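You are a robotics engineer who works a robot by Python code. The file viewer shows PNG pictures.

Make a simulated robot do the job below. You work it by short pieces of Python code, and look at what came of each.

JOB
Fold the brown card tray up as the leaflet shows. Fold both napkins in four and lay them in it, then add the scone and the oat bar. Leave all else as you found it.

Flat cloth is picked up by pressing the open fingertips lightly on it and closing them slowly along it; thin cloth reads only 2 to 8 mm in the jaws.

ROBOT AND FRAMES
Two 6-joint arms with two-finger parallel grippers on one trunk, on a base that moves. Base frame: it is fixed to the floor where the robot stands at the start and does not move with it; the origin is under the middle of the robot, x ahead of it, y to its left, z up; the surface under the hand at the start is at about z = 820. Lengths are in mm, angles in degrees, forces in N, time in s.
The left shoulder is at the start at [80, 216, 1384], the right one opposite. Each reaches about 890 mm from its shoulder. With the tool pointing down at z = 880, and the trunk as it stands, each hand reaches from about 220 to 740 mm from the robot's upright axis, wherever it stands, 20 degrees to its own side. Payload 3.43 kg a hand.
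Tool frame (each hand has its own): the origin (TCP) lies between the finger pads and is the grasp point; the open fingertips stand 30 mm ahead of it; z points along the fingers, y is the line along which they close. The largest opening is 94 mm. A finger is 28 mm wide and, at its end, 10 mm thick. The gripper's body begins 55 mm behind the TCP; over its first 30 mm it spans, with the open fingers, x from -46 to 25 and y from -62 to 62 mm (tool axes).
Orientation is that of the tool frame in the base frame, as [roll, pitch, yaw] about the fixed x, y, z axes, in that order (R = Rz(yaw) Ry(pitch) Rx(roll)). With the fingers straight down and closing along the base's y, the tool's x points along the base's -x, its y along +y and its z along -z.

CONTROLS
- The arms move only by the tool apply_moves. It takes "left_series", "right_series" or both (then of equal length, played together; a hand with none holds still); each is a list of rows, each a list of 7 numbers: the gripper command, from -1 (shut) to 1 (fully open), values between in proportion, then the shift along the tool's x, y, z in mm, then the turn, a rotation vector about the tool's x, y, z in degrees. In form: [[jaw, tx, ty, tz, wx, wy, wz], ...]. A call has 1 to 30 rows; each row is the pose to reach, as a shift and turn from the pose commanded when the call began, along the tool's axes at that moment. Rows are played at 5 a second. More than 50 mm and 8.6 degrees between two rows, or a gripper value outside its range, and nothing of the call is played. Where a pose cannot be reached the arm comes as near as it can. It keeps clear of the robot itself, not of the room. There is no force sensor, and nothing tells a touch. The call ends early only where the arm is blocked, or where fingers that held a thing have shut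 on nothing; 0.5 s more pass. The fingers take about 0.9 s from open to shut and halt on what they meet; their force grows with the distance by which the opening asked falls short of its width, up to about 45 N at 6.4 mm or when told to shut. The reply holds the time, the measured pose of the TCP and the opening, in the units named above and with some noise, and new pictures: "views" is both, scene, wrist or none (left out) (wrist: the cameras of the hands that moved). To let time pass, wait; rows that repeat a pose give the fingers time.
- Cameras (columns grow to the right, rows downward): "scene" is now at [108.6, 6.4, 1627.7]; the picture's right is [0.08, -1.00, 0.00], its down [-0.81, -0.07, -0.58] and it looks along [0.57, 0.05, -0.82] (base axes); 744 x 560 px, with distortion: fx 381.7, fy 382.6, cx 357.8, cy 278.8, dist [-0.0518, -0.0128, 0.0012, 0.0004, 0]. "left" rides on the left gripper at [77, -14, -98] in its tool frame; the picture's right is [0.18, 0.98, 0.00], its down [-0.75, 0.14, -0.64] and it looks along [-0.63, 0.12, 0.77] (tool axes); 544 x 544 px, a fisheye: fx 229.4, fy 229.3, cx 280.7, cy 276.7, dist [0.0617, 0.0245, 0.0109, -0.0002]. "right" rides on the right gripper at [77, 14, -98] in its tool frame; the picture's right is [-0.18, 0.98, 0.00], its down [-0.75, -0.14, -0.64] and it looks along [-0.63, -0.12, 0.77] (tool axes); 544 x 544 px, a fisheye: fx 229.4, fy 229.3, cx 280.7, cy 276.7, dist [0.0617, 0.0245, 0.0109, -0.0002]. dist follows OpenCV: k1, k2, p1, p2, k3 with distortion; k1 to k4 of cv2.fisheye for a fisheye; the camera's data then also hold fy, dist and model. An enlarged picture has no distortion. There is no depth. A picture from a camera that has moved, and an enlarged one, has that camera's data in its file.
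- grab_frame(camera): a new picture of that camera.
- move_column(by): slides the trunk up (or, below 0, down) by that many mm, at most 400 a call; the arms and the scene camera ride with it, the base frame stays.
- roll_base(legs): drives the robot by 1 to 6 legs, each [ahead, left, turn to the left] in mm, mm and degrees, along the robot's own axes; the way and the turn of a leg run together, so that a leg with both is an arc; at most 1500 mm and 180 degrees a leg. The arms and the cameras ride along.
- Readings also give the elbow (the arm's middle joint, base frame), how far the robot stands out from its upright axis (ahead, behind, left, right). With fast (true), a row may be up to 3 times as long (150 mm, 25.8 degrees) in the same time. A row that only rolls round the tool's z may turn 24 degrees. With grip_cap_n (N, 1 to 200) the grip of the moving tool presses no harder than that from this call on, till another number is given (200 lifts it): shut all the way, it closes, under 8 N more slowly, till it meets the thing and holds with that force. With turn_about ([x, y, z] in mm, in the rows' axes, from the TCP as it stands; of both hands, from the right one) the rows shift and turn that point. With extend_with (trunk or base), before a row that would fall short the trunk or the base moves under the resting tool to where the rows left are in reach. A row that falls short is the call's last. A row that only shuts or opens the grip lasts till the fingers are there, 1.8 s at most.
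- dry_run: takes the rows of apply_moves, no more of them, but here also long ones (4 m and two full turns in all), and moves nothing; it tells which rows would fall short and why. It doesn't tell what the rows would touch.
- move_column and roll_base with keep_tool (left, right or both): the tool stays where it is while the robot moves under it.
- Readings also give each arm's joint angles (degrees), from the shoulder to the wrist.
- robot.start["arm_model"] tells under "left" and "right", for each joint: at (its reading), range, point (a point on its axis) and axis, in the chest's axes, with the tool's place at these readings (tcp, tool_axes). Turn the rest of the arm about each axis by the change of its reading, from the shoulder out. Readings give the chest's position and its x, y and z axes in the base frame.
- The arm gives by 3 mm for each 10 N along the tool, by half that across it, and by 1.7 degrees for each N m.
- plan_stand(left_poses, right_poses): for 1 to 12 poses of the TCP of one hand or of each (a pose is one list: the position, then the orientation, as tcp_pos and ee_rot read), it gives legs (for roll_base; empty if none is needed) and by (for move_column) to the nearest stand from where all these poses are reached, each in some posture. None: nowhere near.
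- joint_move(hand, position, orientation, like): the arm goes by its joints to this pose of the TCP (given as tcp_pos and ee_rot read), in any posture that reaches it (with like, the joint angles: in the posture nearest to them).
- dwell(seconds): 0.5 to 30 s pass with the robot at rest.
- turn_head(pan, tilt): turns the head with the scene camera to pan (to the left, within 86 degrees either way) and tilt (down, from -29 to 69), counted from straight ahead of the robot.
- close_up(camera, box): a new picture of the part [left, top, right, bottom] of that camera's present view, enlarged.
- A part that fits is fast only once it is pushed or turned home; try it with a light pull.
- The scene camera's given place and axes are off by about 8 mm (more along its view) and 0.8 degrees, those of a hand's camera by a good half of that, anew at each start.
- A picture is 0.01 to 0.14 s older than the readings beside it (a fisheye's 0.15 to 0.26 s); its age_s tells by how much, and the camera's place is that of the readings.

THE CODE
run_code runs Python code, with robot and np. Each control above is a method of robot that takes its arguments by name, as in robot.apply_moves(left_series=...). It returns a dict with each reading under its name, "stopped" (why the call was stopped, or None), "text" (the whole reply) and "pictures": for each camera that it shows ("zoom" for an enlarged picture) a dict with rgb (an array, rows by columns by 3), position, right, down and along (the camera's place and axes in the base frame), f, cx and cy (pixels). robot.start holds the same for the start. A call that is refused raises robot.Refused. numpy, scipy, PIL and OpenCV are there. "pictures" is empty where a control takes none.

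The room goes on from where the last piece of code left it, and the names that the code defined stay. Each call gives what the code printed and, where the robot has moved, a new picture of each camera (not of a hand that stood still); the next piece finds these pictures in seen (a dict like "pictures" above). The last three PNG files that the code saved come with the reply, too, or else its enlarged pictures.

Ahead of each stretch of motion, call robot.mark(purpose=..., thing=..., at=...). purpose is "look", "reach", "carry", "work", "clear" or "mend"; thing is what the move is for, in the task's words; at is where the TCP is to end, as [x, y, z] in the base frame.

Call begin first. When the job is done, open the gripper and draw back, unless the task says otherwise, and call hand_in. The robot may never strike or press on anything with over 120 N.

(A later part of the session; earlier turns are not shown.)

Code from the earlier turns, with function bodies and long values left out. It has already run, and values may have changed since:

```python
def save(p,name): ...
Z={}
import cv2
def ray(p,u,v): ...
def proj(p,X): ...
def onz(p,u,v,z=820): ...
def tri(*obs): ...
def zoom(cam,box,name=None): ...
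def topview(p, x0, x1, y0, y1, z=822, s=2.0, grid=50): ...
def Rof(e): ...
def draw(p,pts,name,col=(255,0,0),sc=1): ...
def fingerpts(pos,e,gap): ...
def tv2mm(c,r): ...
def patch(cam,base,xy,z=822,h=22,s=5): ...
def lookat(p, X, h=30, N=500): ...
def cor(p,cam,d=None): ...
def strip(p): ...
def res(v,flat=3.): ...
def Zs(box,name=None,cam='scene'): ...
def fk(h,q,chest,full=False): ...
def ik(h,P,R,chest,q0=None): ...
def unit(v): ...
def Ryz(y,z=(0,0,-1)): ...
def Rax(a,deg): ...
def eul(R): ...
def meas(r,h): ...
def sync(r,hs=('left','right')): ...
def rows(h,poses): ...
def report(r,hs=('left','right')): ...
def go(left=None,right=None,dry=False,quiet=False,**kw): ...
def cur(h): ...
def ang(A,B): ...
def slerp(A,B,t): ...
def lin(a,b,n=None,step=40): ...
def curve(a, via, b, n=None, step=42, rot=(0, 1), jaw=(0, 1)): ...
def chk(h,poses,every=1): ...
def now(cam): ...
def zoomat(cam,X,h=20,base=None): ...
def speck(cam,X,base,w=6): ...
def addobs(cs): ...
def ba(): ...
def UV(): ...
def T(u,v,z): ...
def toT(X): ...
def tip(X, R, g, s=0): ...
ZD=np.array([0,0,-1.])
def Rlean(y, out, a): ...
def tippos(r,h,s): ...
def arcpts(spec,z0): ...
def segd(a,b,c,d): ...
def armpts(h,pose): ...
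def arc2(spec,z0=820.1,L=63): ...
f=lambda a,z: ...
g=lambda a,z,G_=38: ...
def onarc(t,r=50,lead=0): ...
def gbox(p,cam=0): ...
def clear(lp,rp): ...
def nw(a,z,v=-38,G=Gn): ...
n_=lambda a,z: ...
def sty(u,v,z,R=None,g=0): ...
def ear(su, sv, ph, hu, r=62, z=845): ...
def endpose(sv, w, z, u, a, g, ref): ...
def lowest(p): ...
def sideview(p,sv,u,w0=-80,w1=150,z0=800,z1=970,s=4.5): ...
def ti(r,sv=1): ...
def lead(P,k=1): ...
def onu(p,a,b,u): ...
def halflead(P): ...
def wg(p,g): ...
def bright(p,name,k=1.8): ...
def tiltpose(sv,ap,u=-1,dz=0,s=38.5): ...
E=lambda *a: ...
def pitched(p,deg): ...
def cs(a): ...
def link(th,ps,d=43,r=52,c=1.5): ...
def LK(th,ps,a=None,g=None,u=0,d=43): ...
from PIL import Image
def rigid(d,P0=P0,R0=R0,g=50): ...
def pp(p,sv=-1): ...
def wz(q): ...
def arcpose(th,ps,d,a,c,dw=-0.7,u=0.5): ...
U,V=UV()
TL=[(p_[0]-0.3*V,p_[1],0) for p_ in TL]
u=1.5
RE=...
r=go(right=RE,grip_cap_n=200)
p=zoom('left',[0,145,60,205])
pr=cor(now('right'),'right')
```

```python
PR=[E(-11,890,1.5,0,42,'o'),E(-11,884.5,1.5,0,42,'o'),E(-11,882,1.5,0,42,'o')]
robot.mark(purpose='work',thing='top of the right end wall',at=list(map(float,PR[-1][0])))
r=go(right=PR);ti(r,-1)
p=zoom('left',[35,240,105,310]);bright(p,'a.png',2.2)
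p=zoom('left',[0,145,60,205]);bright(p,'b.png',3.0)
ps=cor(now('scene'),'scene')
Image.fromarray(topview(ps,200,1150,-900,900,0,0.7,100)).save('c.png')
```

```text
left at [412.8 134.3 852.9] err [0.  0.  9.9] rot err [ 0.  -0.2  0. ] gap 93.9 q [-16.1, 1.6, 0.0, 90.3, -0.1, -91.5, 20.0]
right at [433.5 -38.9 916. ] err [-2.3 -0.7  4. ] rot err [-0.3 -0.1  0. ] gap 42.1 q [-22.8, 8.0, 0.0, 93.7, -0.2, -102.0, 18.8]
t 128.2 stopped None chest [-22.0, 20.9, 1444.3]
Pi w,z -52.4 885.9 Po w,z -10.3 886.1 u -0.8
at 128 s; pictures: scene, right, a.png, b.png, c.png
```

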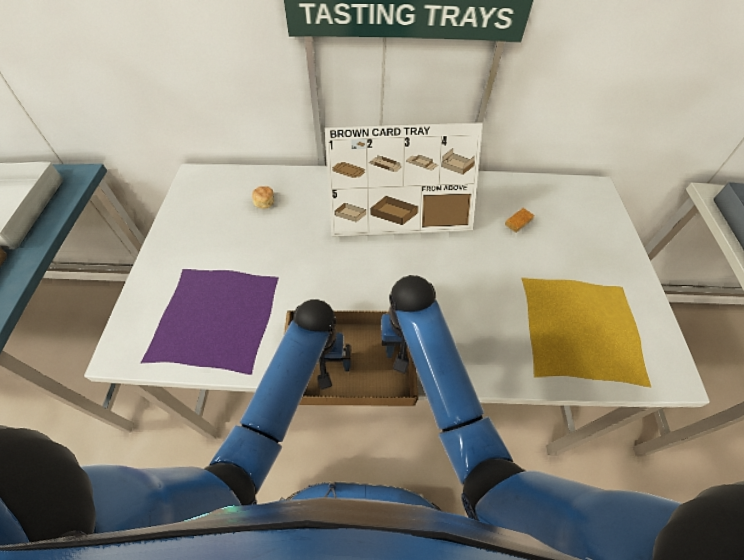

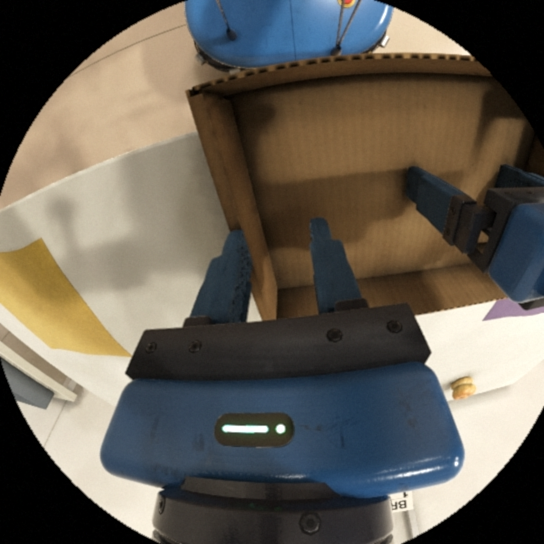

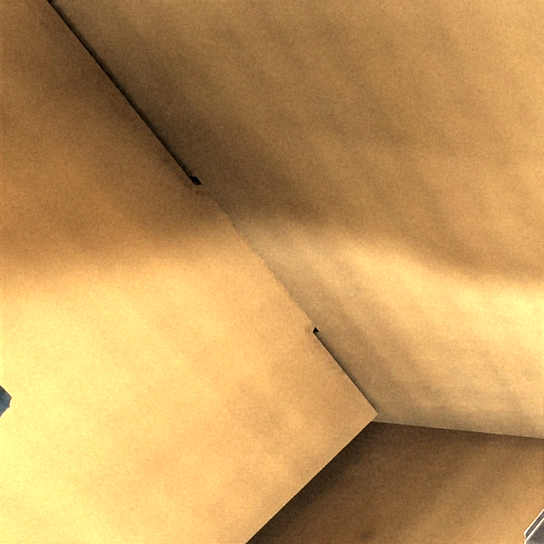

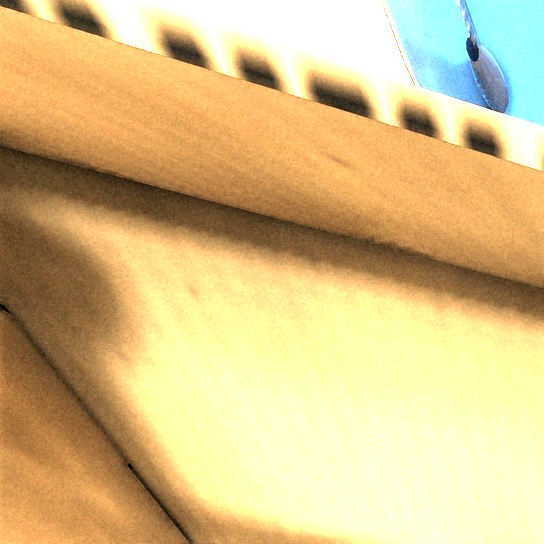

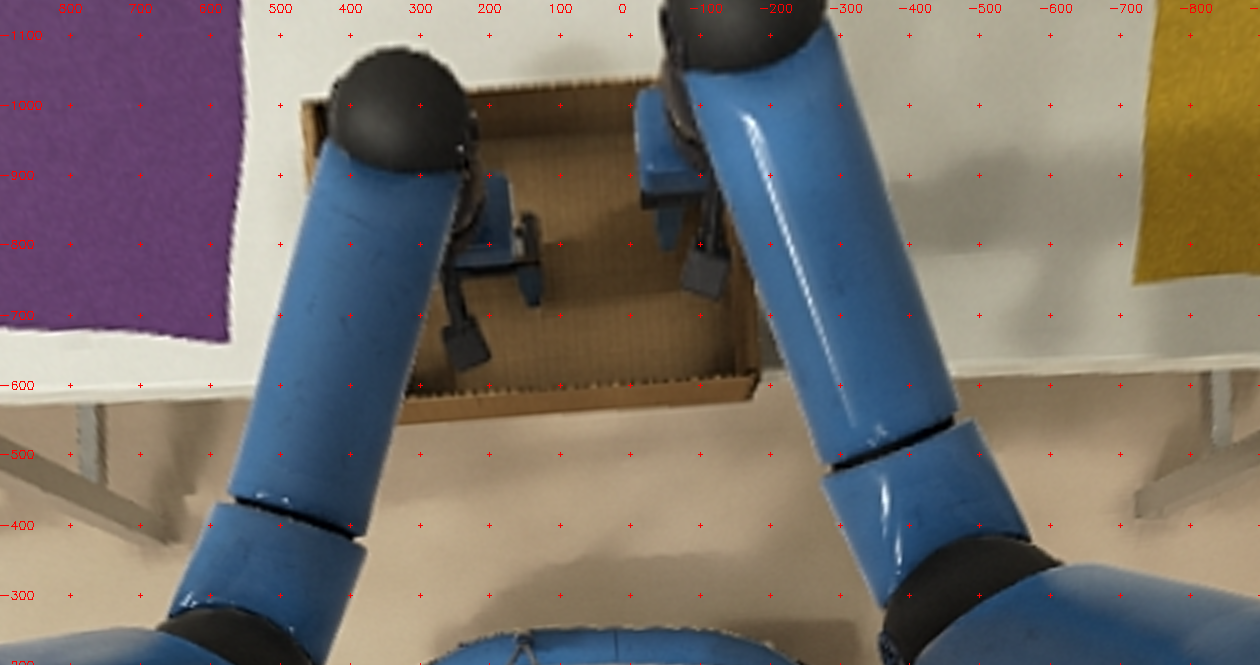

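```python
p=Zs([125,255,295,385],'pn');Image.fromarray(topview(p,330,720,240,630,821,2.2,50)).save('a.png')
p=Zs([505,265,675,395],'yn');Image.fromarray(topview(p,360,750,-700,-310,821,2.2,50)).save('b.png')
def outline(p,kind,z=821):
    hsv=cv2.cvtColor(p['rgb'],cv2.COLOR_RGB2HSV).astype(int)
    if kind=='p': m=(hsv[...,0]>125)&(hsv[...,0]<165)&(hsv[...,1]>70)&(hsv[...,2]>15)
    else: m=(hsv[...,0]>18)&(hsv[...,0]<30)&(hsv[...,1]>170)&(hsv[...,2]>40)
    m=cv2.morphologyEx(m.astype(np.uint8),cv2.MORPH_OPEN,np.ones((3,3)));m=cv2.morphologyEx(m,cv2.MORPH_CLOSE,np.ones((5,5)))
    c=max(cv2.findContours(m,cv2.RETR_EXTERNAL,cv2.CHAIN_APPROX_NONE)[0],key=cv2.contourArea)[:,0]
    return np.array([onz(p,a,b,z)[:2] for a,b in c])
def corners(C):
    c=C.mean(0);return [C[np.argmax((C-c)@np.array(d))] for d in[(1,1),(1,-1),(-1,-1),(-1,1)]]  # far-left, far-right, near-right, near-left
for k,nm in(('p','pn'),('y','yn')):
    C=outline(Z[nm],k);K=corners(C);print(k,K,[round(np.linalg.norm(K[i]-K[(i+1)%4]),1) for i in range(4)],cv2.contourArea(C.astype(np.float32)))
```

```text
p [array([662.6, 569.8]), array([655.1, 293.1]), array([377.3, 303.6]), array([382.1, 581.9])] [np.float64(276.8), np.float64(278.0), np.float64(278.4), np.float64(280.7)] 75868.24731668271
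y [array([ 701.8, -371.6]), array([ 692.4, -648.8]), array([ 411.3, -635.8]), array([ 420.2, -356.1])] [np.float64(277.4), np.float64(281.4), np.float64(279.8), np.float64(282.1)] 77074.56677702162
at 128 s; pictures: a.png, yn.png, b.png
```

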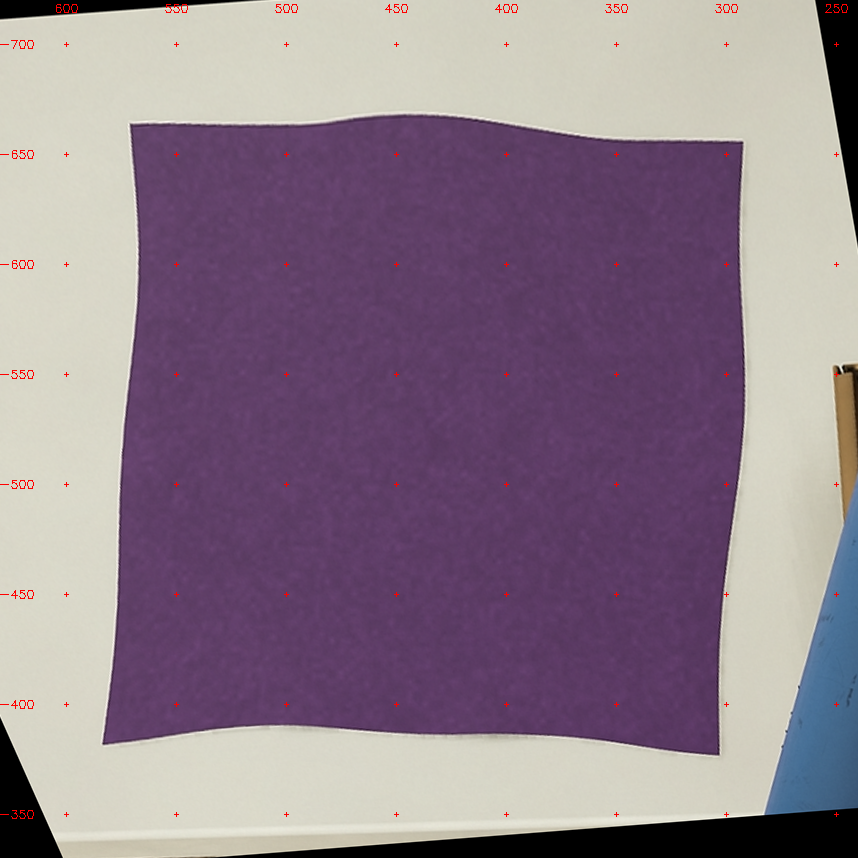

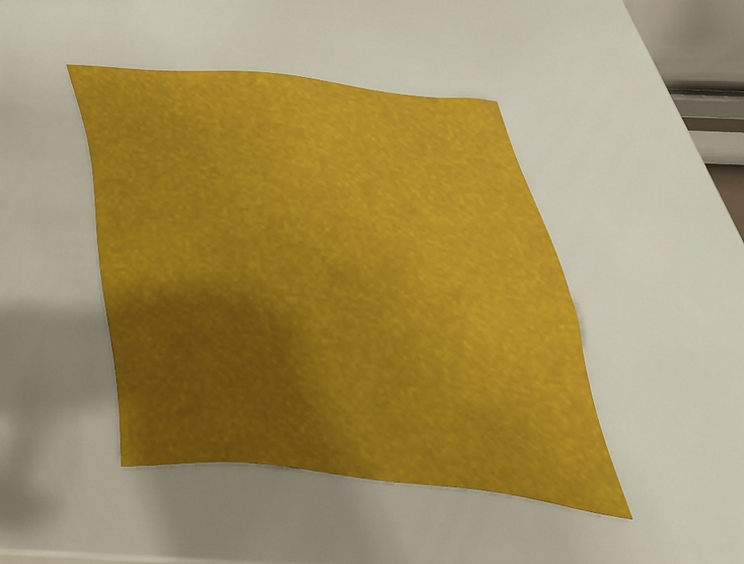

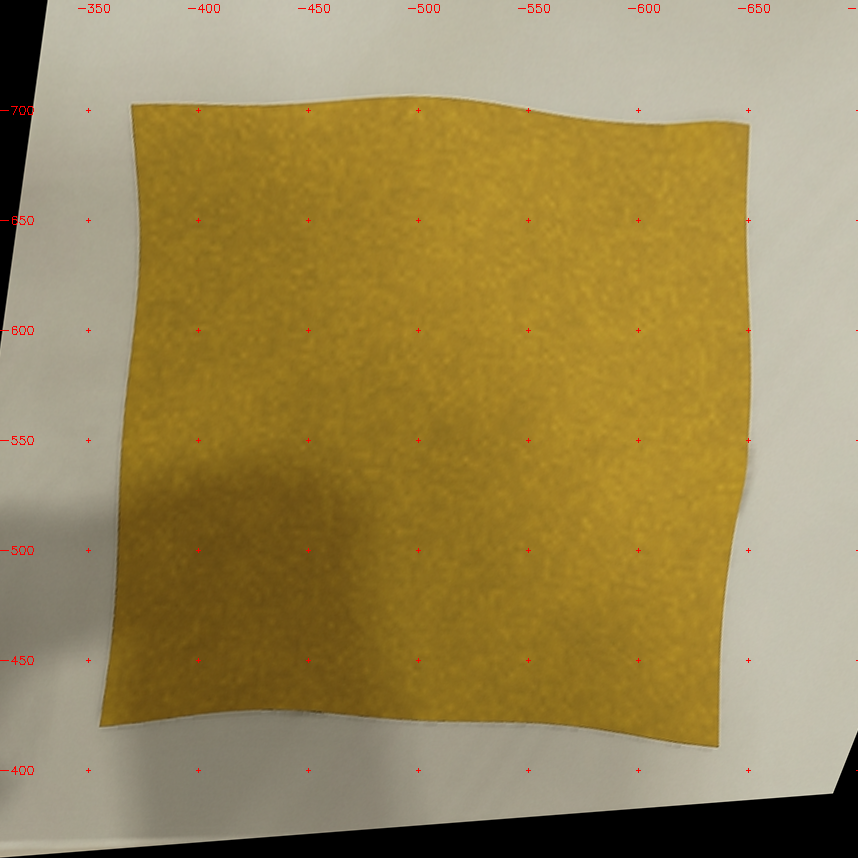

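```python
def ikat(h,p,base,zc=1444,q0=None):
    # base=(x,y,heading)
    A=Rax([0,0,1.],base[2]);ch=np.array([base[0],base[1],zc])
    return ik(h,A.T@(np.array(p[0])-ch),A.T@p[1],np.zeros(3),q0)
R0_=Ryz([0,1,0])
for zc in(1444,1508):
  for x in(400,450,500,550,600,650,700,750):
    out=[]
    for z in(850,1000,1030,1060,1090):
        q,e=ikat('right',(np.array([x,-216,z]),R0_),(0,0,0),zc);out.append('%6.1f/%4.1f'%(q[5],e))
    print(zc,x,out)
```

```text
1444 400 [' -92.2/ 0.0', '-115.0/14.5', '-115.0/32.4', '-115.0/50.1', '-115.0/67.6']
1444 450 [' -91.5/ 0.0', '-115.0/11.3', '-115.0/29.6', '-115.0/47.6', '-115.0/65.3']
1444 500 [' -89.5/ 0.0', '-115.0/ 3.3', '-115.0/22.0', '-115.0/40.3', '-115.0/58.1']
1444 550 [' -85.8/ 0.0', '-112.4/ 0.0', '-115.0/ 8.8', '-115.0/27.5', '-115.0/45.6']
1444 600 [' -79.3/ 0.0', '-107.6/ 0.0', '-112.4/ 0.0', '-115.0/ 8.0', '-115.0/26.3']
1444 650 [' -61.4/ 5.3', '-101.0/ 0.0', '-105.9/ 0.0', '-110.4/ 0.0', '-114.7/ 0.0']
1444 700 [' -58.0/39.1', ' -90.0/ 0.0', ' -96.0/ 0.0', '-101.1/ 0.0', '-105.7/ 0.0']
1444 750 [' -54.7/74.0', ' -73.3/21.4', ' -76.9/14.0', ' -80.4/ 7.6', ' -83.7/ 2.2']
1508 400 [' -80.5/ 0.0', '-107.7/ 0.0', '-113.2/ 0.0', '-115.0/12.1', '-115.0/30.1']
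1508 450 [' -79.4/ 0.0', '-106.9/ 0.0', '-112.2/ 0.0', '-115.0/ 8.8', '-115.0/27.2']
1508 500 [' -76.7/ 0.0', '-104.9/ 0.0', '-110.1/ 0.0', '-115.0/ 0.7', '-115.0/19.5']
1508 550 [' -71.2/ 0.0', '-101.7/ 0.0', '-106.8/ 0.0', '-111.7/ 0.0', '-115.0/ 6.3']
1508 600 [' -54.8/ 5.1', ' -96.8/ 0.0', '-102.0/ 0.0', '-107.0/ 0.0', '-111.7/ 0.0']
1508 650 [' -52.3/37.0', ' -89.2/ 0.0', ' -95.0/ 0.0', '-100.3/ 0.0', '-105.2/ 0.0']
1508 700 [' -49.7/70.2', ' -69.7/ 5.1', ' -81.0/ 0.0', ' -89.2/ 0.0', ' -95.3/ 0.0']
1508 750 [' -47.2/104.5', ' -65.3/40.7', ' -69.1/31.1', ' -72.8/22.5', ' -76.4/14.9']
at 128 s; pictures: none, as the robot has not moved
```

```python
Lc=cur('left');Rc=cur('right')
L0=(np.array([Lc[0][0],Lc[0][1],849.3]),Lc[1],94)
L1=(L0[0]+[112,10,0],Lc[1],94)
RLy=Ryz([1,0,0])      # left: camera outward (+y)
RRy=Ryz([-1,0,0])     # right: camera outward (-y)
print(RLy[:,0],RRy[:,0])
Lp=[L0]+curve(L0,[],L1,6)
L2=(np.array([505,141,890.]),slerp(Lc[1],RLy,0.36),70)
Lp+=[(L1[0]+[0,0,7],Lc[1],94)]+curve((L1[0]+[0,0,7],Lc[1],94),[L1[0]+[0,0,25]],L2,4)
R1=(np.array([477,-102,940.]),RRy,56)
Rp=[(Rc[0]+[0,0,16],Rc[1],42)]+curve((Rc[0]+[0,0,16],Rc[1],42),[Rc[0]+[0,0,30]],R1,11)
print(len(Lp),len(Rp));chk('left',Lp);chk('right',Rp)
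print([clear(a,b) for a,b in zip(Lp[::3],Rp[::3])])
print([round(p_[0][2]-30) for p_ in Rp])
```

```text
[-0.  1.  0.] [-0. -1. -0.]
12 12
left n 12 worst 0.0 min [-16.1   1.7   0.   64.7  -0.1 -94.2 -18. ] max [-11.1  20.2   0.   89.4   0.1 -84.7  19.9]
right n 12 worst 0.0 min [ -22.7    8.7    0.    92.6    0.  -106.   -77.5] max [ -12.6   12.1    0.    96.5    0.1 -103.9   18.7]
[{'axes': 174, 'grip': 50, 'ik': (0.0, 0.0)}, {'axes': 188, 'grip': 63, 'ik': (0.0, 0.0)}, {'axes': 224, 'grip': 110, 'ik': (0.0, 0.0)}, {'axes': 241, 'grip': 129, 'ik': (0.0, 0.0)}]
[898, 903, 908, 910, 911, 911, 911, 911, 911, 910, 910, 910]
at 128 s; pictures: none, as the robot has not moved
```

```python
robot.mark(purpose='carry',thing='folded card tray, slid back onto the table',at=list(map(float,L1[0])))
r=go(left=Lp,right=Rp)
p=Zs([270,240,450,385],'a')
```

```text
left at [505.  141.4 887.4] err [ 0.   0.4 -2.6] rot err [0.2 0.2 0.1] gap 69.9 q [-12.1, 15.3, 0.0, 79.2, -0.2, -94.5, -17.7]
right at [ 475.7 -102.8  937. ] err [-1.3 -0.8 -3. ] rot err [0.1 0.3 0. ] gap 56.1 q [-12.6, 11.3, 0.0, 93.7, 0.2, -105.2, -77.5]
t 131.7 stopped None chest [-16.4, 21.0, 1443.9]
at 132 s; pictures: scene, right, left, a.png
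```

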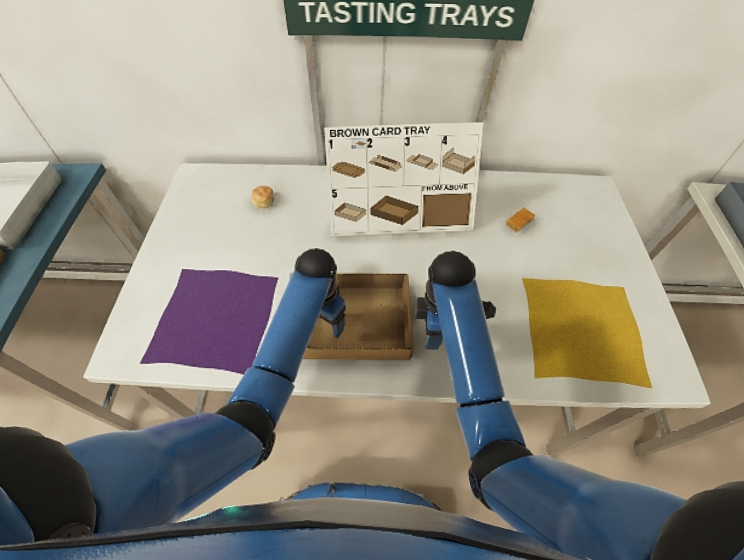

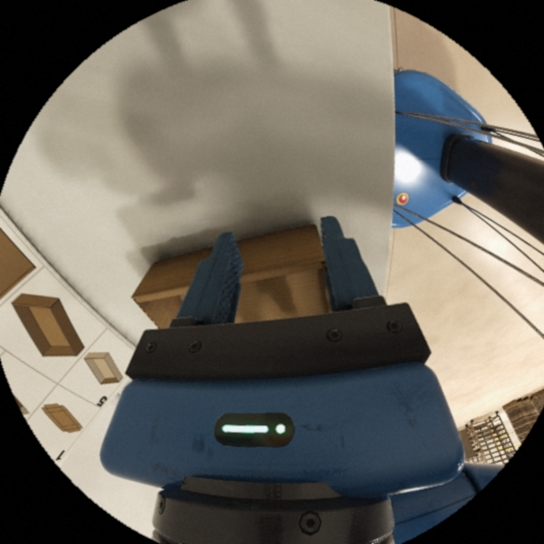

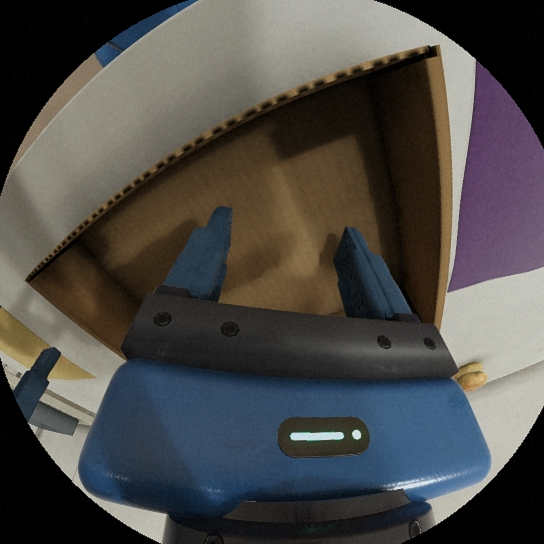

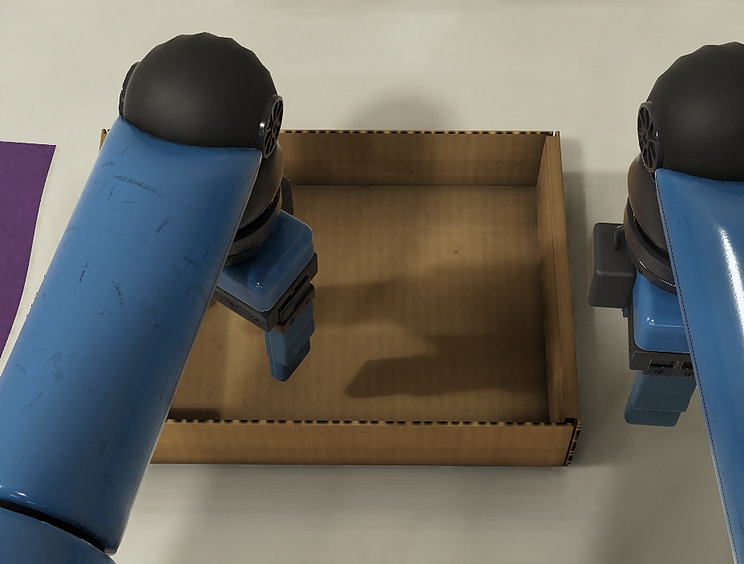

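```python
robot.mark(purpose='reach',thing='purple napkin',at=[520.,554.,850.])
r=robot.move_column(by=62);sync(r);report(r)
r=robot.roll_base(legs=[[40,422,0]]);sync(r);report(r);print(r['text'])
```

```text
left at [505.  141.3 948.9] err [0. 0. 0.] rot err [0. 0. 0.] gap 69.9 q [-12.2, 15.3, 0.0, 79.1, -0.2, -94.3, -17.7]
right at [ 475.  -102.6  997.9] err [0. 0. 0.] rot err [0. 0. 0.] gap 56.1 q [-12.6, 11.2, 0.0, 93.5, 0.2, -105.1, -77.4]
t 133.0 stopped None chest [-16.4, 21.0, 1506.2]
left at [545.4 563.4 948.9] err [0. 0. 0.] rot err [0. 0. 0.] gap 69.9 q [-12.2, 15.3, 0.0, 79.2, -0.2, -94.3, -17.7]
right at [515.9 319.5 998.5] err [0. 0. 0.] rot err [0. 0. 0.] gap 56.1 q [-12.6, 11.2, 0.0, 93.6, 0.2, -105.1, -77.4]
t 136.3 stopped None chest [24.2, 442.9, 1506.2]
time_s: 136.3
left_tcp_pos: [545.4, 563.4, 948.9]
left_ee_rot: [179.9, 0.1, 150.2]
left_finger_gap: 69.9
left_joint angles: [-12.2, 15.3, 0.0, 79.2, -0.2, -94.3, -17.7]
left_elbow: [232.0, 629.0, 1167.0]
right_tcp_pos: [515.9, 319.5, 998.5]
right_ee_rot: [179.7, 0.0, -89.9]
right_finger_gap: 56.1
right_joint angles: [-12.6, 11.2, 0.0, 93.6, 0.2, -105.1, -77.4]
right_elbow: [208.0, 249.0, 1158.0]
trunk travel left (down, up): [-838.0, 2.0]
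robot x, y, heading: [23.5, 440.7, -0.2]
stands out: [570.0, 350.0, 360.0, 360.0]
chest position: [24.2, 442.9, 1506.2]
chest axes: [[1.0, -0.0002, -0.0003], [0.0002, 1.0, -0.0013], [0.0003, 0.0013, 1.0]]
head pan, tilt: [4.7, 54.8]
at 136 s; pictures: scene, right, left
```

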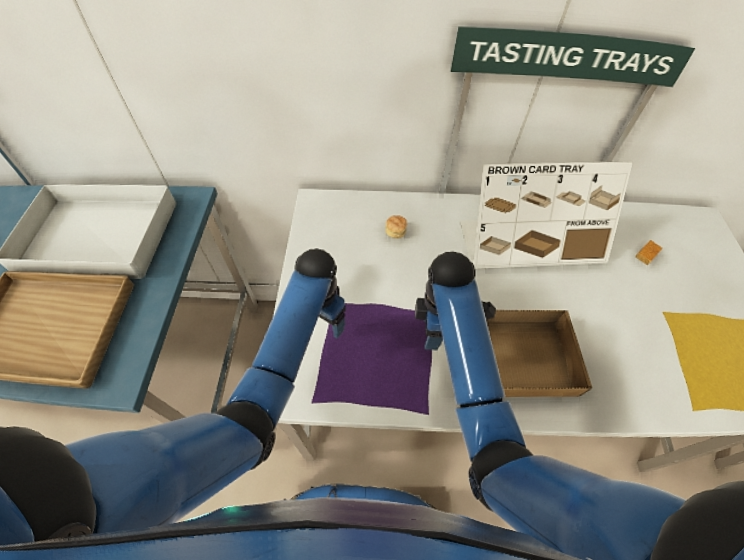

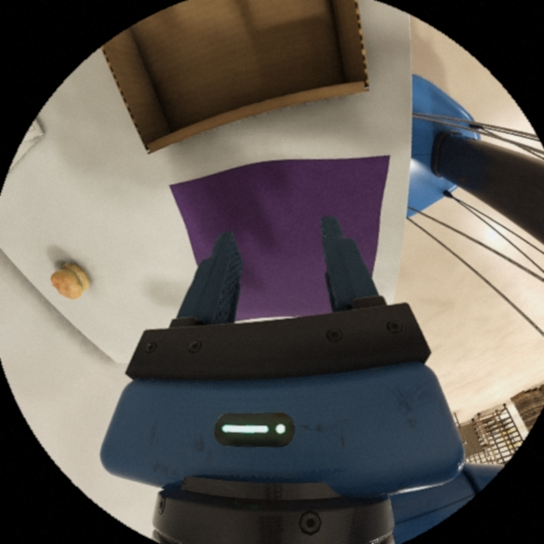

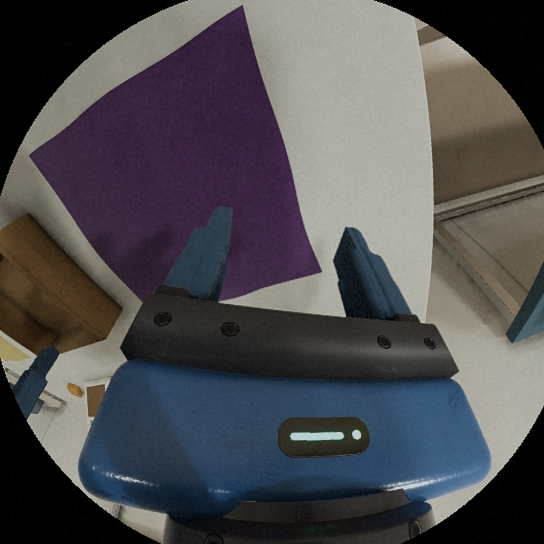

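```python
pl=cor(now('left'),'left');pr=cor(now('right'),'right');ps=Zs([300,285,450,425],'s')
Image.fromarray(np.hstack([topview(pl,340,700,260,620,821,1.5,50),topview(pr,340,700,260,620,821,1.5,50),topview(ps,340,700,260,620,821,1.5,50)])).save('a.png')
print('left',[onz(pl,a,b,821) for a,b in[(243,5),(29,155),(322,271.5)]])
print('right',[onz(pr,a,b,821) for a,b in[(169.5,184.5),(390,155)]])
C=outline(ps,'p');print(corners(C))
```

```text
left [array([383.6, 586.6, 821. ]), array([379.1, 308.6, 821. ]), array([661.7, 574.3, 821. ])]
right [array([655.1, 293.2, 821. ]), array([378.4, 303.8, 821. ])]
[array([663.9, 531.5]), array([656.5, 338.1]), array([377.8, 305.1]), array([383. , 584.4])]
at 136 s; pictures: s.png, a.png
```

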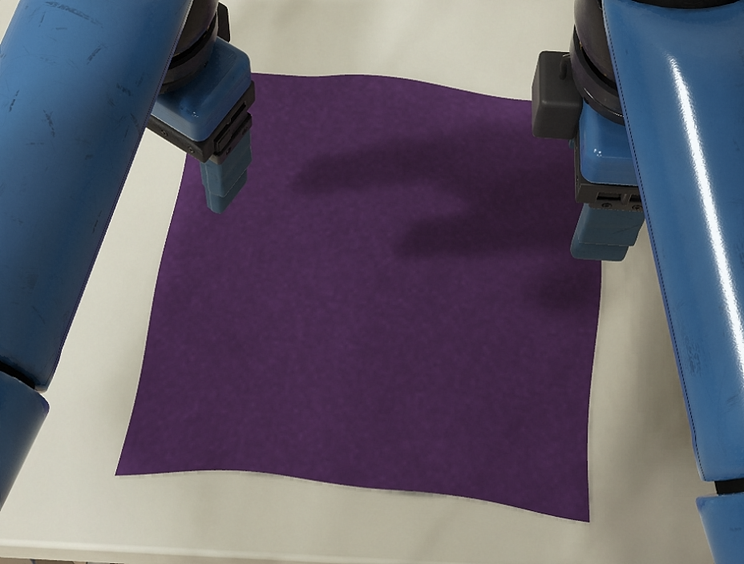

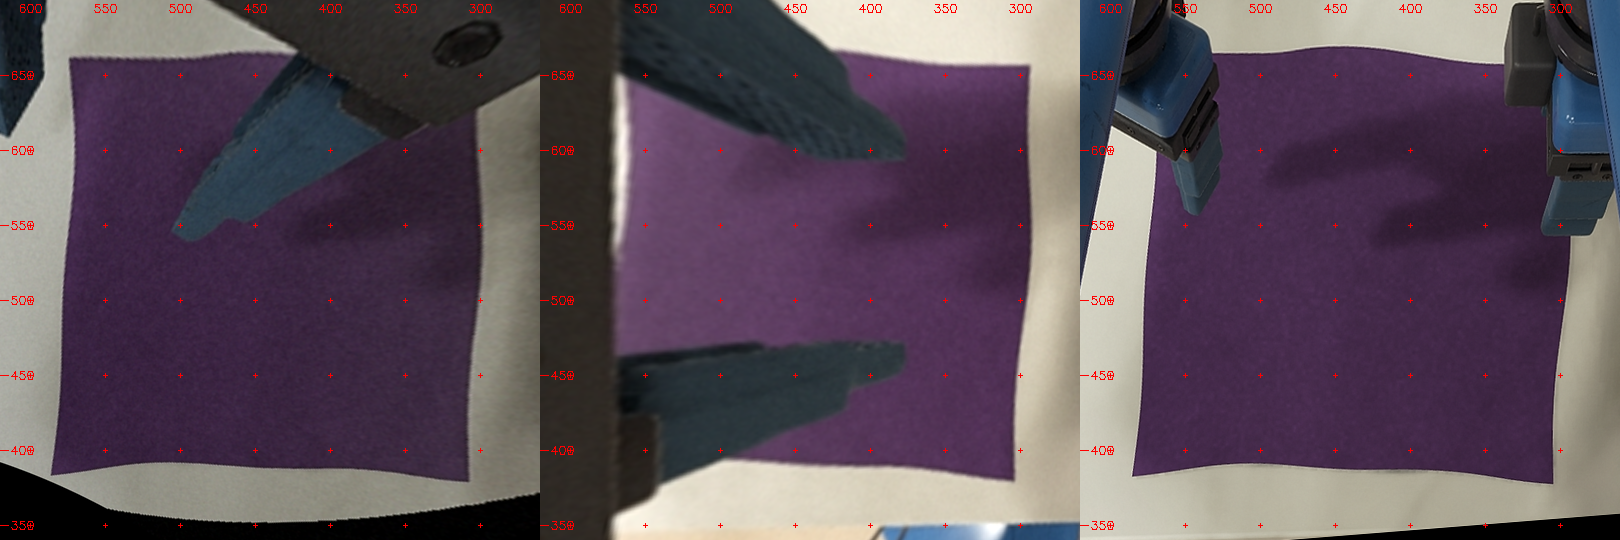

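```python
ex=np.array([np.cos(np.radians(-1.8)),np.sin(np.radians(-1.8)),0]);ey=np.cross([0,0,1.],ex)
RLy=Ryz(ex);RRy=Ryz(-ex)
GL=np.array([523.5,546,819.3]);GR=np.array([518.5,328,819.3])
gl=tip(GL,RLy,56);gr=tip(GR,RRy,56)
up=lambda p,dz:(p[0]+[0,0,dz],p[1],p[2])
Lp=curve(cur('left'),[gl[0]+[0,0,45]],up(gl,10),8,rot=(0,.95),jaw=(0,.5))+[up(gl,3),gl]
Rp=curve(cur('right'),[gr[0]+[0,0,45]],up(gr,10),8)+[up(gr,3),gr]
chk('left',Lp);chk('right',Rp);print(clear(gl,gr))
robot.mark(purpose='reach',thing='purple napkin, middle line',at=list(map(float,gl[0])))
r=go(left=Lp,right=Rp)
```

```text
left n 10 worst 0.0 min [-14.9  13.8   0.   59.8  -0.1 -93.1 -76.9] max [-12.5  16.    0.   78.2  -0.1 -75.8 -25.5]
right n 10 worst 0.0 min [ -13.8   11.     0.    61.8    0.1 -103.   -77.1] max [-12.8  14.6   0.   91.7   0.1 -76.4 -74.5]
{'axes': 218, 'grip': 122, 'ik': (0.0, 0.0)}
left at [523.3 544.5 851.4] err [-0.2 -1.5  2.1] rot err [ 0.3 -0.1  0.1] gap 55.9 q [-15.1, 15.9, 0.0, 60.3, -0.4, -76.2, -76.5]
right at [518.7 326.4 851.4] err [ 0.2 -1.6  2.1] rot err [-0.  -0.1 -0.1] gap 56.1 q [-13.7, 14.5, 0.0, 62.3, 0.0, -76.7, -74.4]
t 138.9 stopped None chest [23.1, 440.9, 1506.3]
at 139 s; pictures: scene, right, left
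```

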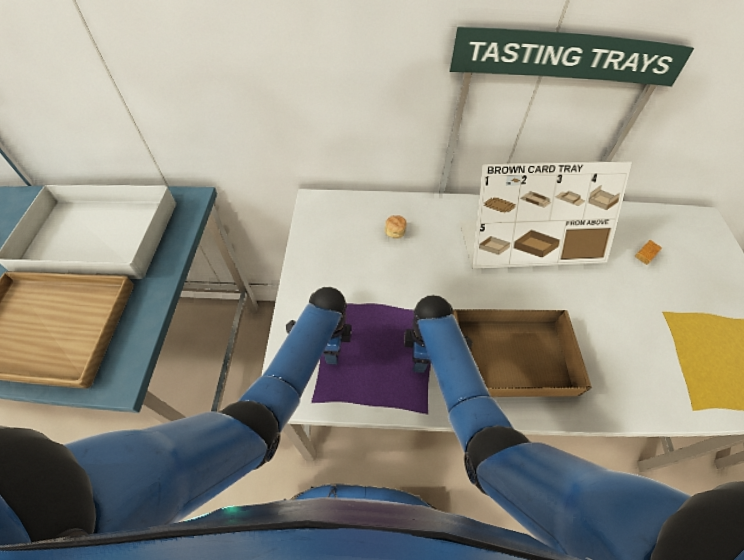

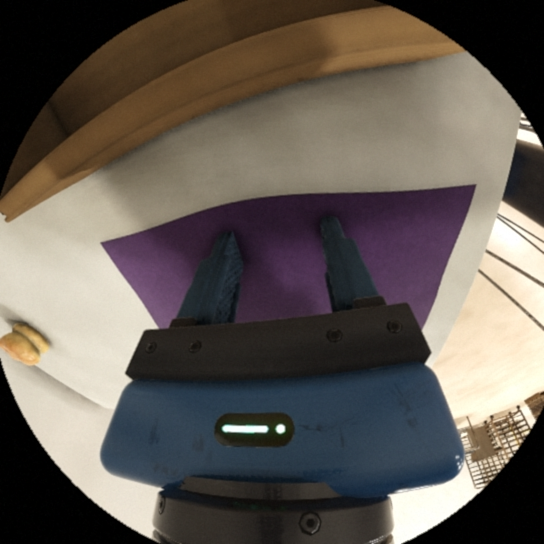

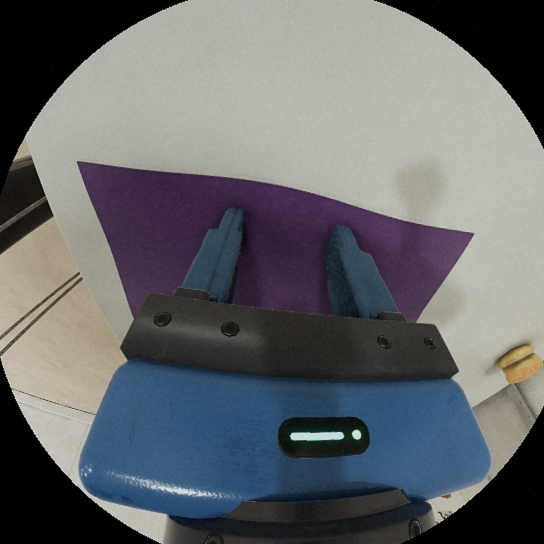

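```python
gs=[49,42,35,28,21,14,7,0,0]
robot.mark(purpose='work',thing='purple napkin, pinch along its middle',at=list(map(float,gl[0])))
r=go(left=[wg(gl,g) for g in gs],right=[wg(gr,g) for g in gs])
Zs([290,285,450,425],'a')
p=zoom('left',[190,130,380,320]);bright(p,'b.png',1.8)
p=zoom('right',[180,130,370,320]);bright(p,'c.png',1.8)
```

```text
left at [523.2 544.2 851.3] err [-0.3 -1.8  2. ] rot err [ 0.3 -0.1  0.2] gap 2.0 q [-15.1, 15.9, 0.0, 60.3, -0.4, -76.2, -76.4]
right at [519.3 327.2 851.3] err [ 0.8 -0.8  2. ] rot err [-0.1  0.  -0.2] gap 2.0 q [-13.9, 14.7, 0.0, 62.1, -0.1, -76.8, -74.2]
t 143.9 stopped None chest [23.3, 440.8, 1506.2]
at 144 s; pictures: scene, right, left, a.png, b.png, c.png
```

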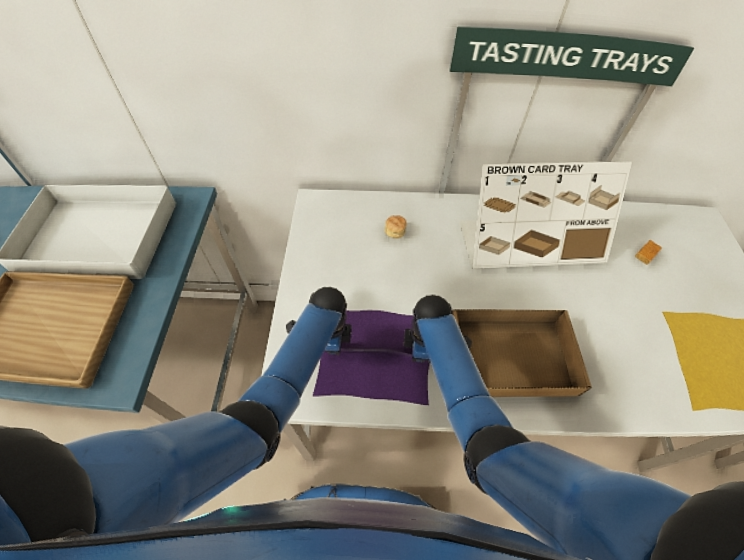

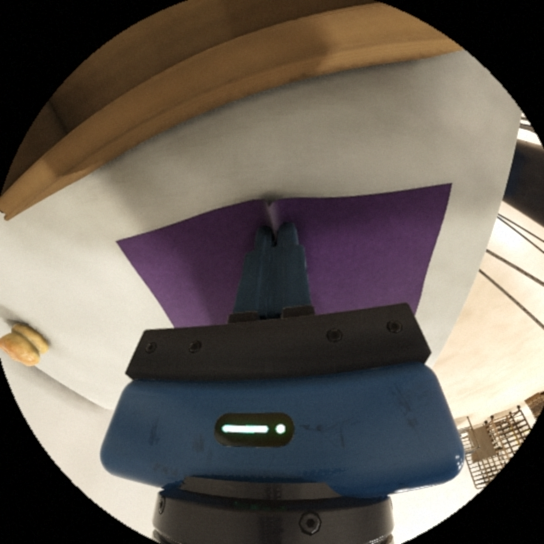

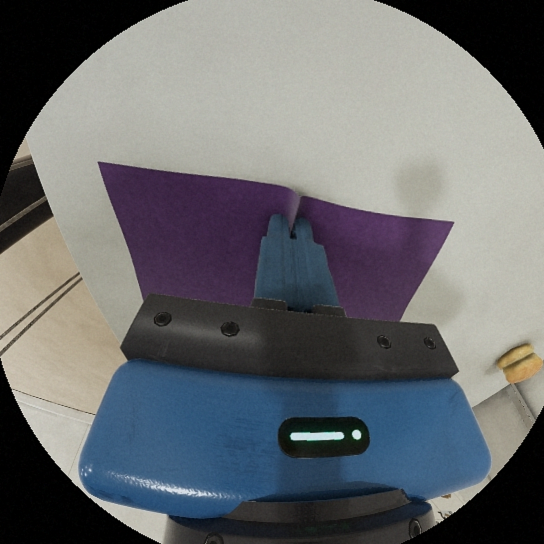

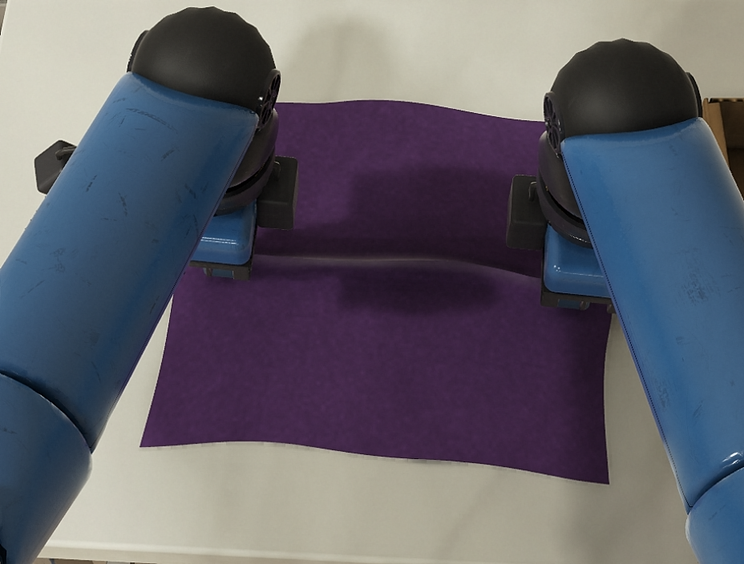

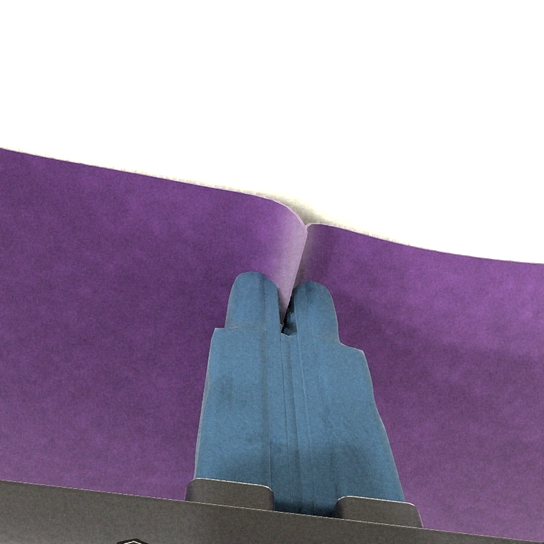

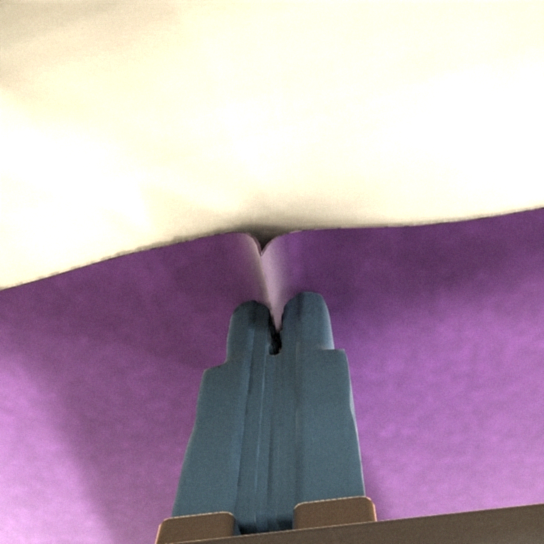

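```python
def pair(dx,z,lean,g=0,GLx=None,GRx=None,dy=0):
    # both fingertips shifted dx along the napkin, tip height z, fingers pointing forward by lean
    out=[]
    for G,s in((GL,1),(GR,-1)):
        zt=np.sin(np.radians(lean))*ex+np.cos(np.radians(lean))*ZD
        X=G+ex*dx+ey*dy;X[2]=z
        out.append(tip(X,Ryz(s*ex,zt),g))
    return out
pts=[(0,826),(1,838),(6,857),(16,880),(30,903),(45,924),(58,941),(67,951),(70,955)]
PL=[pair(dx,z,0) for dx,z in pts]
chk('left',[p_[0] for p_ in PL]);chk('right',[p_[1] for p_ in PL])
robot.mark(purpose='work',thing='purple napkin, first fold',at=list(map(float,PL[-1][0][0])))
r=go(left=[p_[0] for p_ in PL],right=[p_[1] for p_ in PL])
Zs([290,260,450,400],'a')
```

```text
left n 9 worst 0.0 min [-14.7  15.    0.   61.6   0.  -96.3 -78.9] max [-12.9  24.4   0.   72.9   0.  -77.2 -77.1]
right n 9 worst 0.0 min [-13.9  13.8   0.   63.4   0.  -97.1 -76.5] max [-11.8  23.1   0.   74.8   0.  -77.8 -74.3]
left at [593.7 542.  985.5] err [ 0.2 -1.8  0.5] rot err [0.3 0.1 0.2] gap 2.0 q [-13.3, 24.4, 0.0, 72.1, -0.3, -96.6, -78.3]
right at [588.6 324.3 984.7] err [ 0.1 -1.5 -0.3] rot err [ 0.   0.2 -0.2] gap 2.0 q [-11.6, 23.0, 0.0, 74.1, 0.0, -97.4, -76.5]
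t 146.2 stopped None chest [24.2, 440.8, 1506.2]
at 146 s; pictures: scene, right, left, a.png
```

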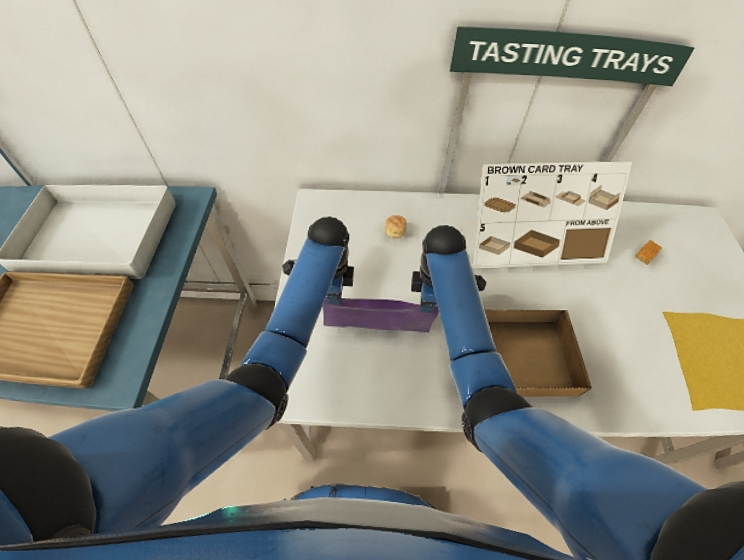

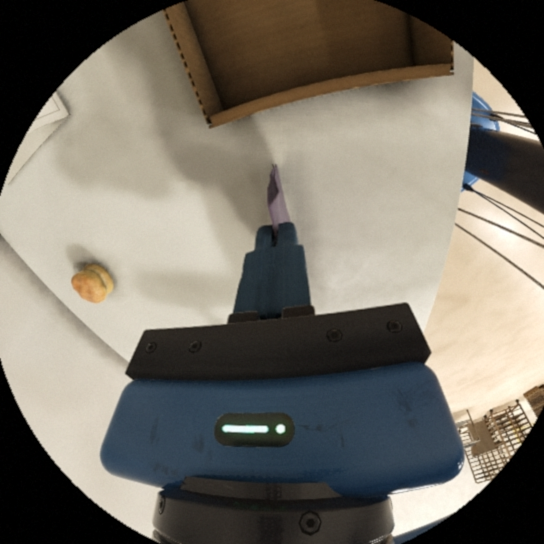

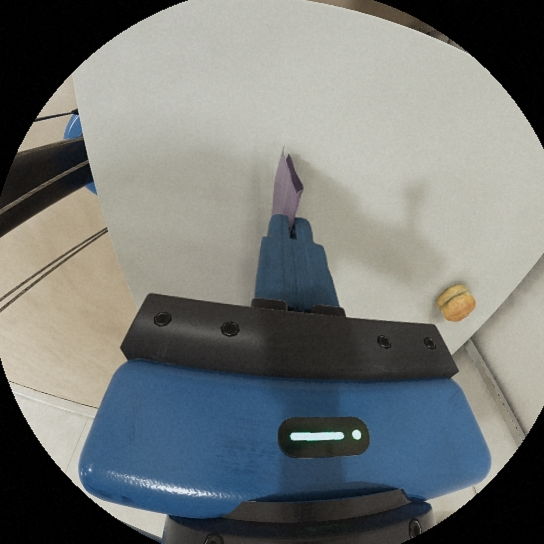

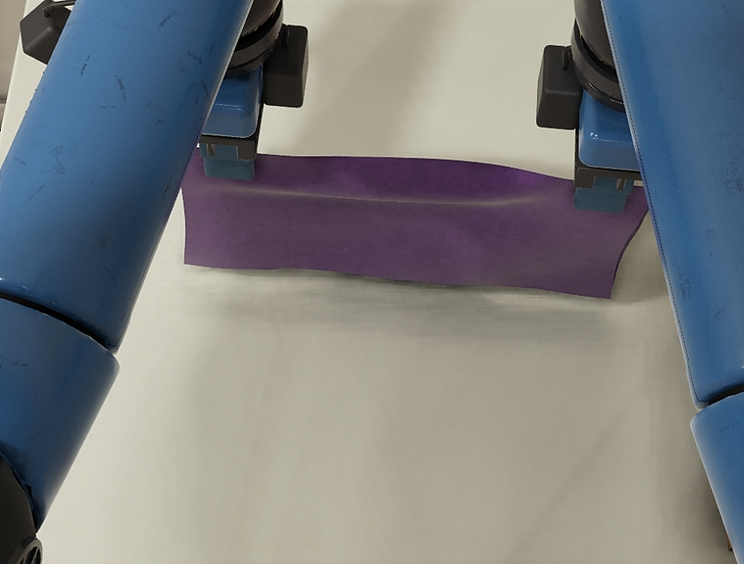

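```python
pl=cor(zoom('left',[245,135,340,230]),'left');bright(pl,'b.png',1.6)
pr=cor(zoom('right',[228,150,323,245]),'right');bright(pr,'c.png',1.4)
ps=Z['a']
def onplane(p,a,b,X,n):
    o,d=ray(p,a,b);return o+d*((np.array(X)-o)@n)/(d@n)
Xp=np.array([591,433,900.])
for a,b in[(185,263),(611,297),(400,281),(300,268),(400,158),(260,153),(570,180)]: print(onplane(ps,a,b,Xp,ex))
```

```text
[595.7 582.4 811.7]
[586.8 297.9 823.1]
[591.1 436.8 816.3]
[593.2 503.9 821. ]
[591.3 442.4 974.8]
[593.9 524.9 965.8]
[588.2 343.  967.8]
at 147 s; pictures: b.png, c.png
```

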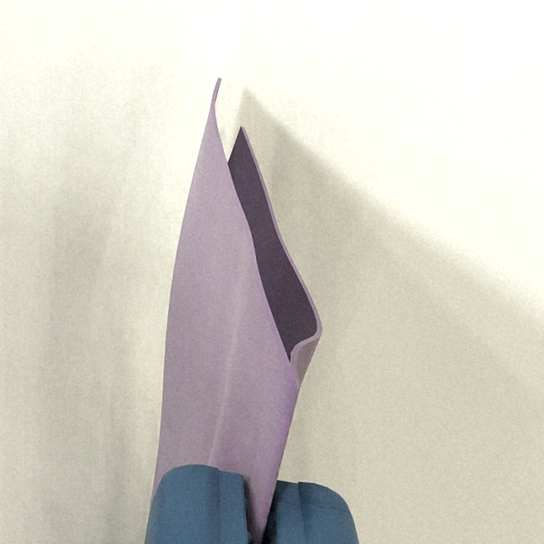

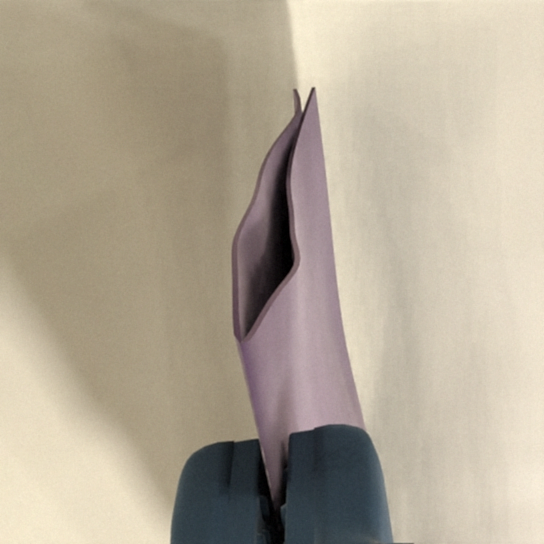

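```python
print(tri((pl,219,78),(ps,185,263)),tri((pr,314,88),(ps,611,297)))
# laying: hand goes toward the robot while it sinks
pts=[(66,950,0),(56,940,2),(42,927,6),(26,911,12),(8,893,18),(-10,875,24),(-28,858,30),(-44,844,35),(-57,834,39),(-66,829,41)]
PL=[pair(*x) for x in pts]
chk('left',[p_[0] for p_ in PL]);chk('right',[p_[1] for p_ in PL])
for a,b in PL[-4:]:
    G=gbox(b,14);m=(G[:,1]<250)&(G[:,0]>420)
    print(clear(a,b),gbox(a,-14)[:,2].min(),G[:,2].min(),G[m][:,2].min() if m.any() else None)
```

```text
(array([587.6, 580.8, 827. ]), [0.8, 0.8]) (array([580.2, 298.9, 834.6]), [1.2, 1.2])
left n 10 worst 0.0 min [-27.4 -15.7   0.   72.4 -28.9 -95.9 -78.8] max [-13.   23.6   0.   90.4   0.  -35.9 -46. ]
right n 10 worst 0.0 min [-29.5 -15.8   0.   74.4 -33.  -96.7 -76.3] max [-11.9  22.3   0.   91.2  -0.  -38.6 -38.5]
{'axes': 218, 'grip': 122, 'ik': (0.0, 0.0)} 852.0 852.0 948.9948452238572
{'axes': 218, 'grip': 122, 'ik': (0.0, 0.0)} 837.1170827637875 837.1170827637875 None
{'axes': 218, 'grip': 122, 'ik': (0.0, 0.0)} 826.448155307402 826.448155307402 None
{'axes': 218, 'grip': 122, 'ik': (0.0, 0.0)} 821.127291652114 821.127291652114 None
at 147 s; pictures: none, as the robot has not moved
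```

```python
pts=[(66,950,0),(54,941,1),(36,929,4),(16,914,8),(-6,897,12),(-28,879,17),(-48,862,22),(-64,848,26),(-75,837,29),(-80,830,30)]
PL=[pair(*x) for x in pts]
robot.mark(purpose='work',thing='purple napkin, first fold',at=list(map(float,PL[-1][0][0])))
r=go(left=[p_[0] for p_ in PL],right=[p_[1] for p_ in PL])
Zs([290,290,450,430],'a')
```

```text
left at [427.9 547.1 856.7] err [-0.6 -1.9  0.7] rot err [-0.1  0.   0.1] gap 2.0 q [-25.5, -14.4, 0.0, 90.6, -15.3, -49.4, -58.9]
right at [423.1 329.5 856.5] err [-0.4 -1.5  0.5] rot err [0.3 0.3 0. ] gap 2.0 q [-26.1, -14.8, 0.0, 91.0, -17.2, -50.6, -54.0]
t 149.3 stopped None chest [23.8, 440.8, 1506.2]
at 149 s; pictures: scene, right, left, a.png
```

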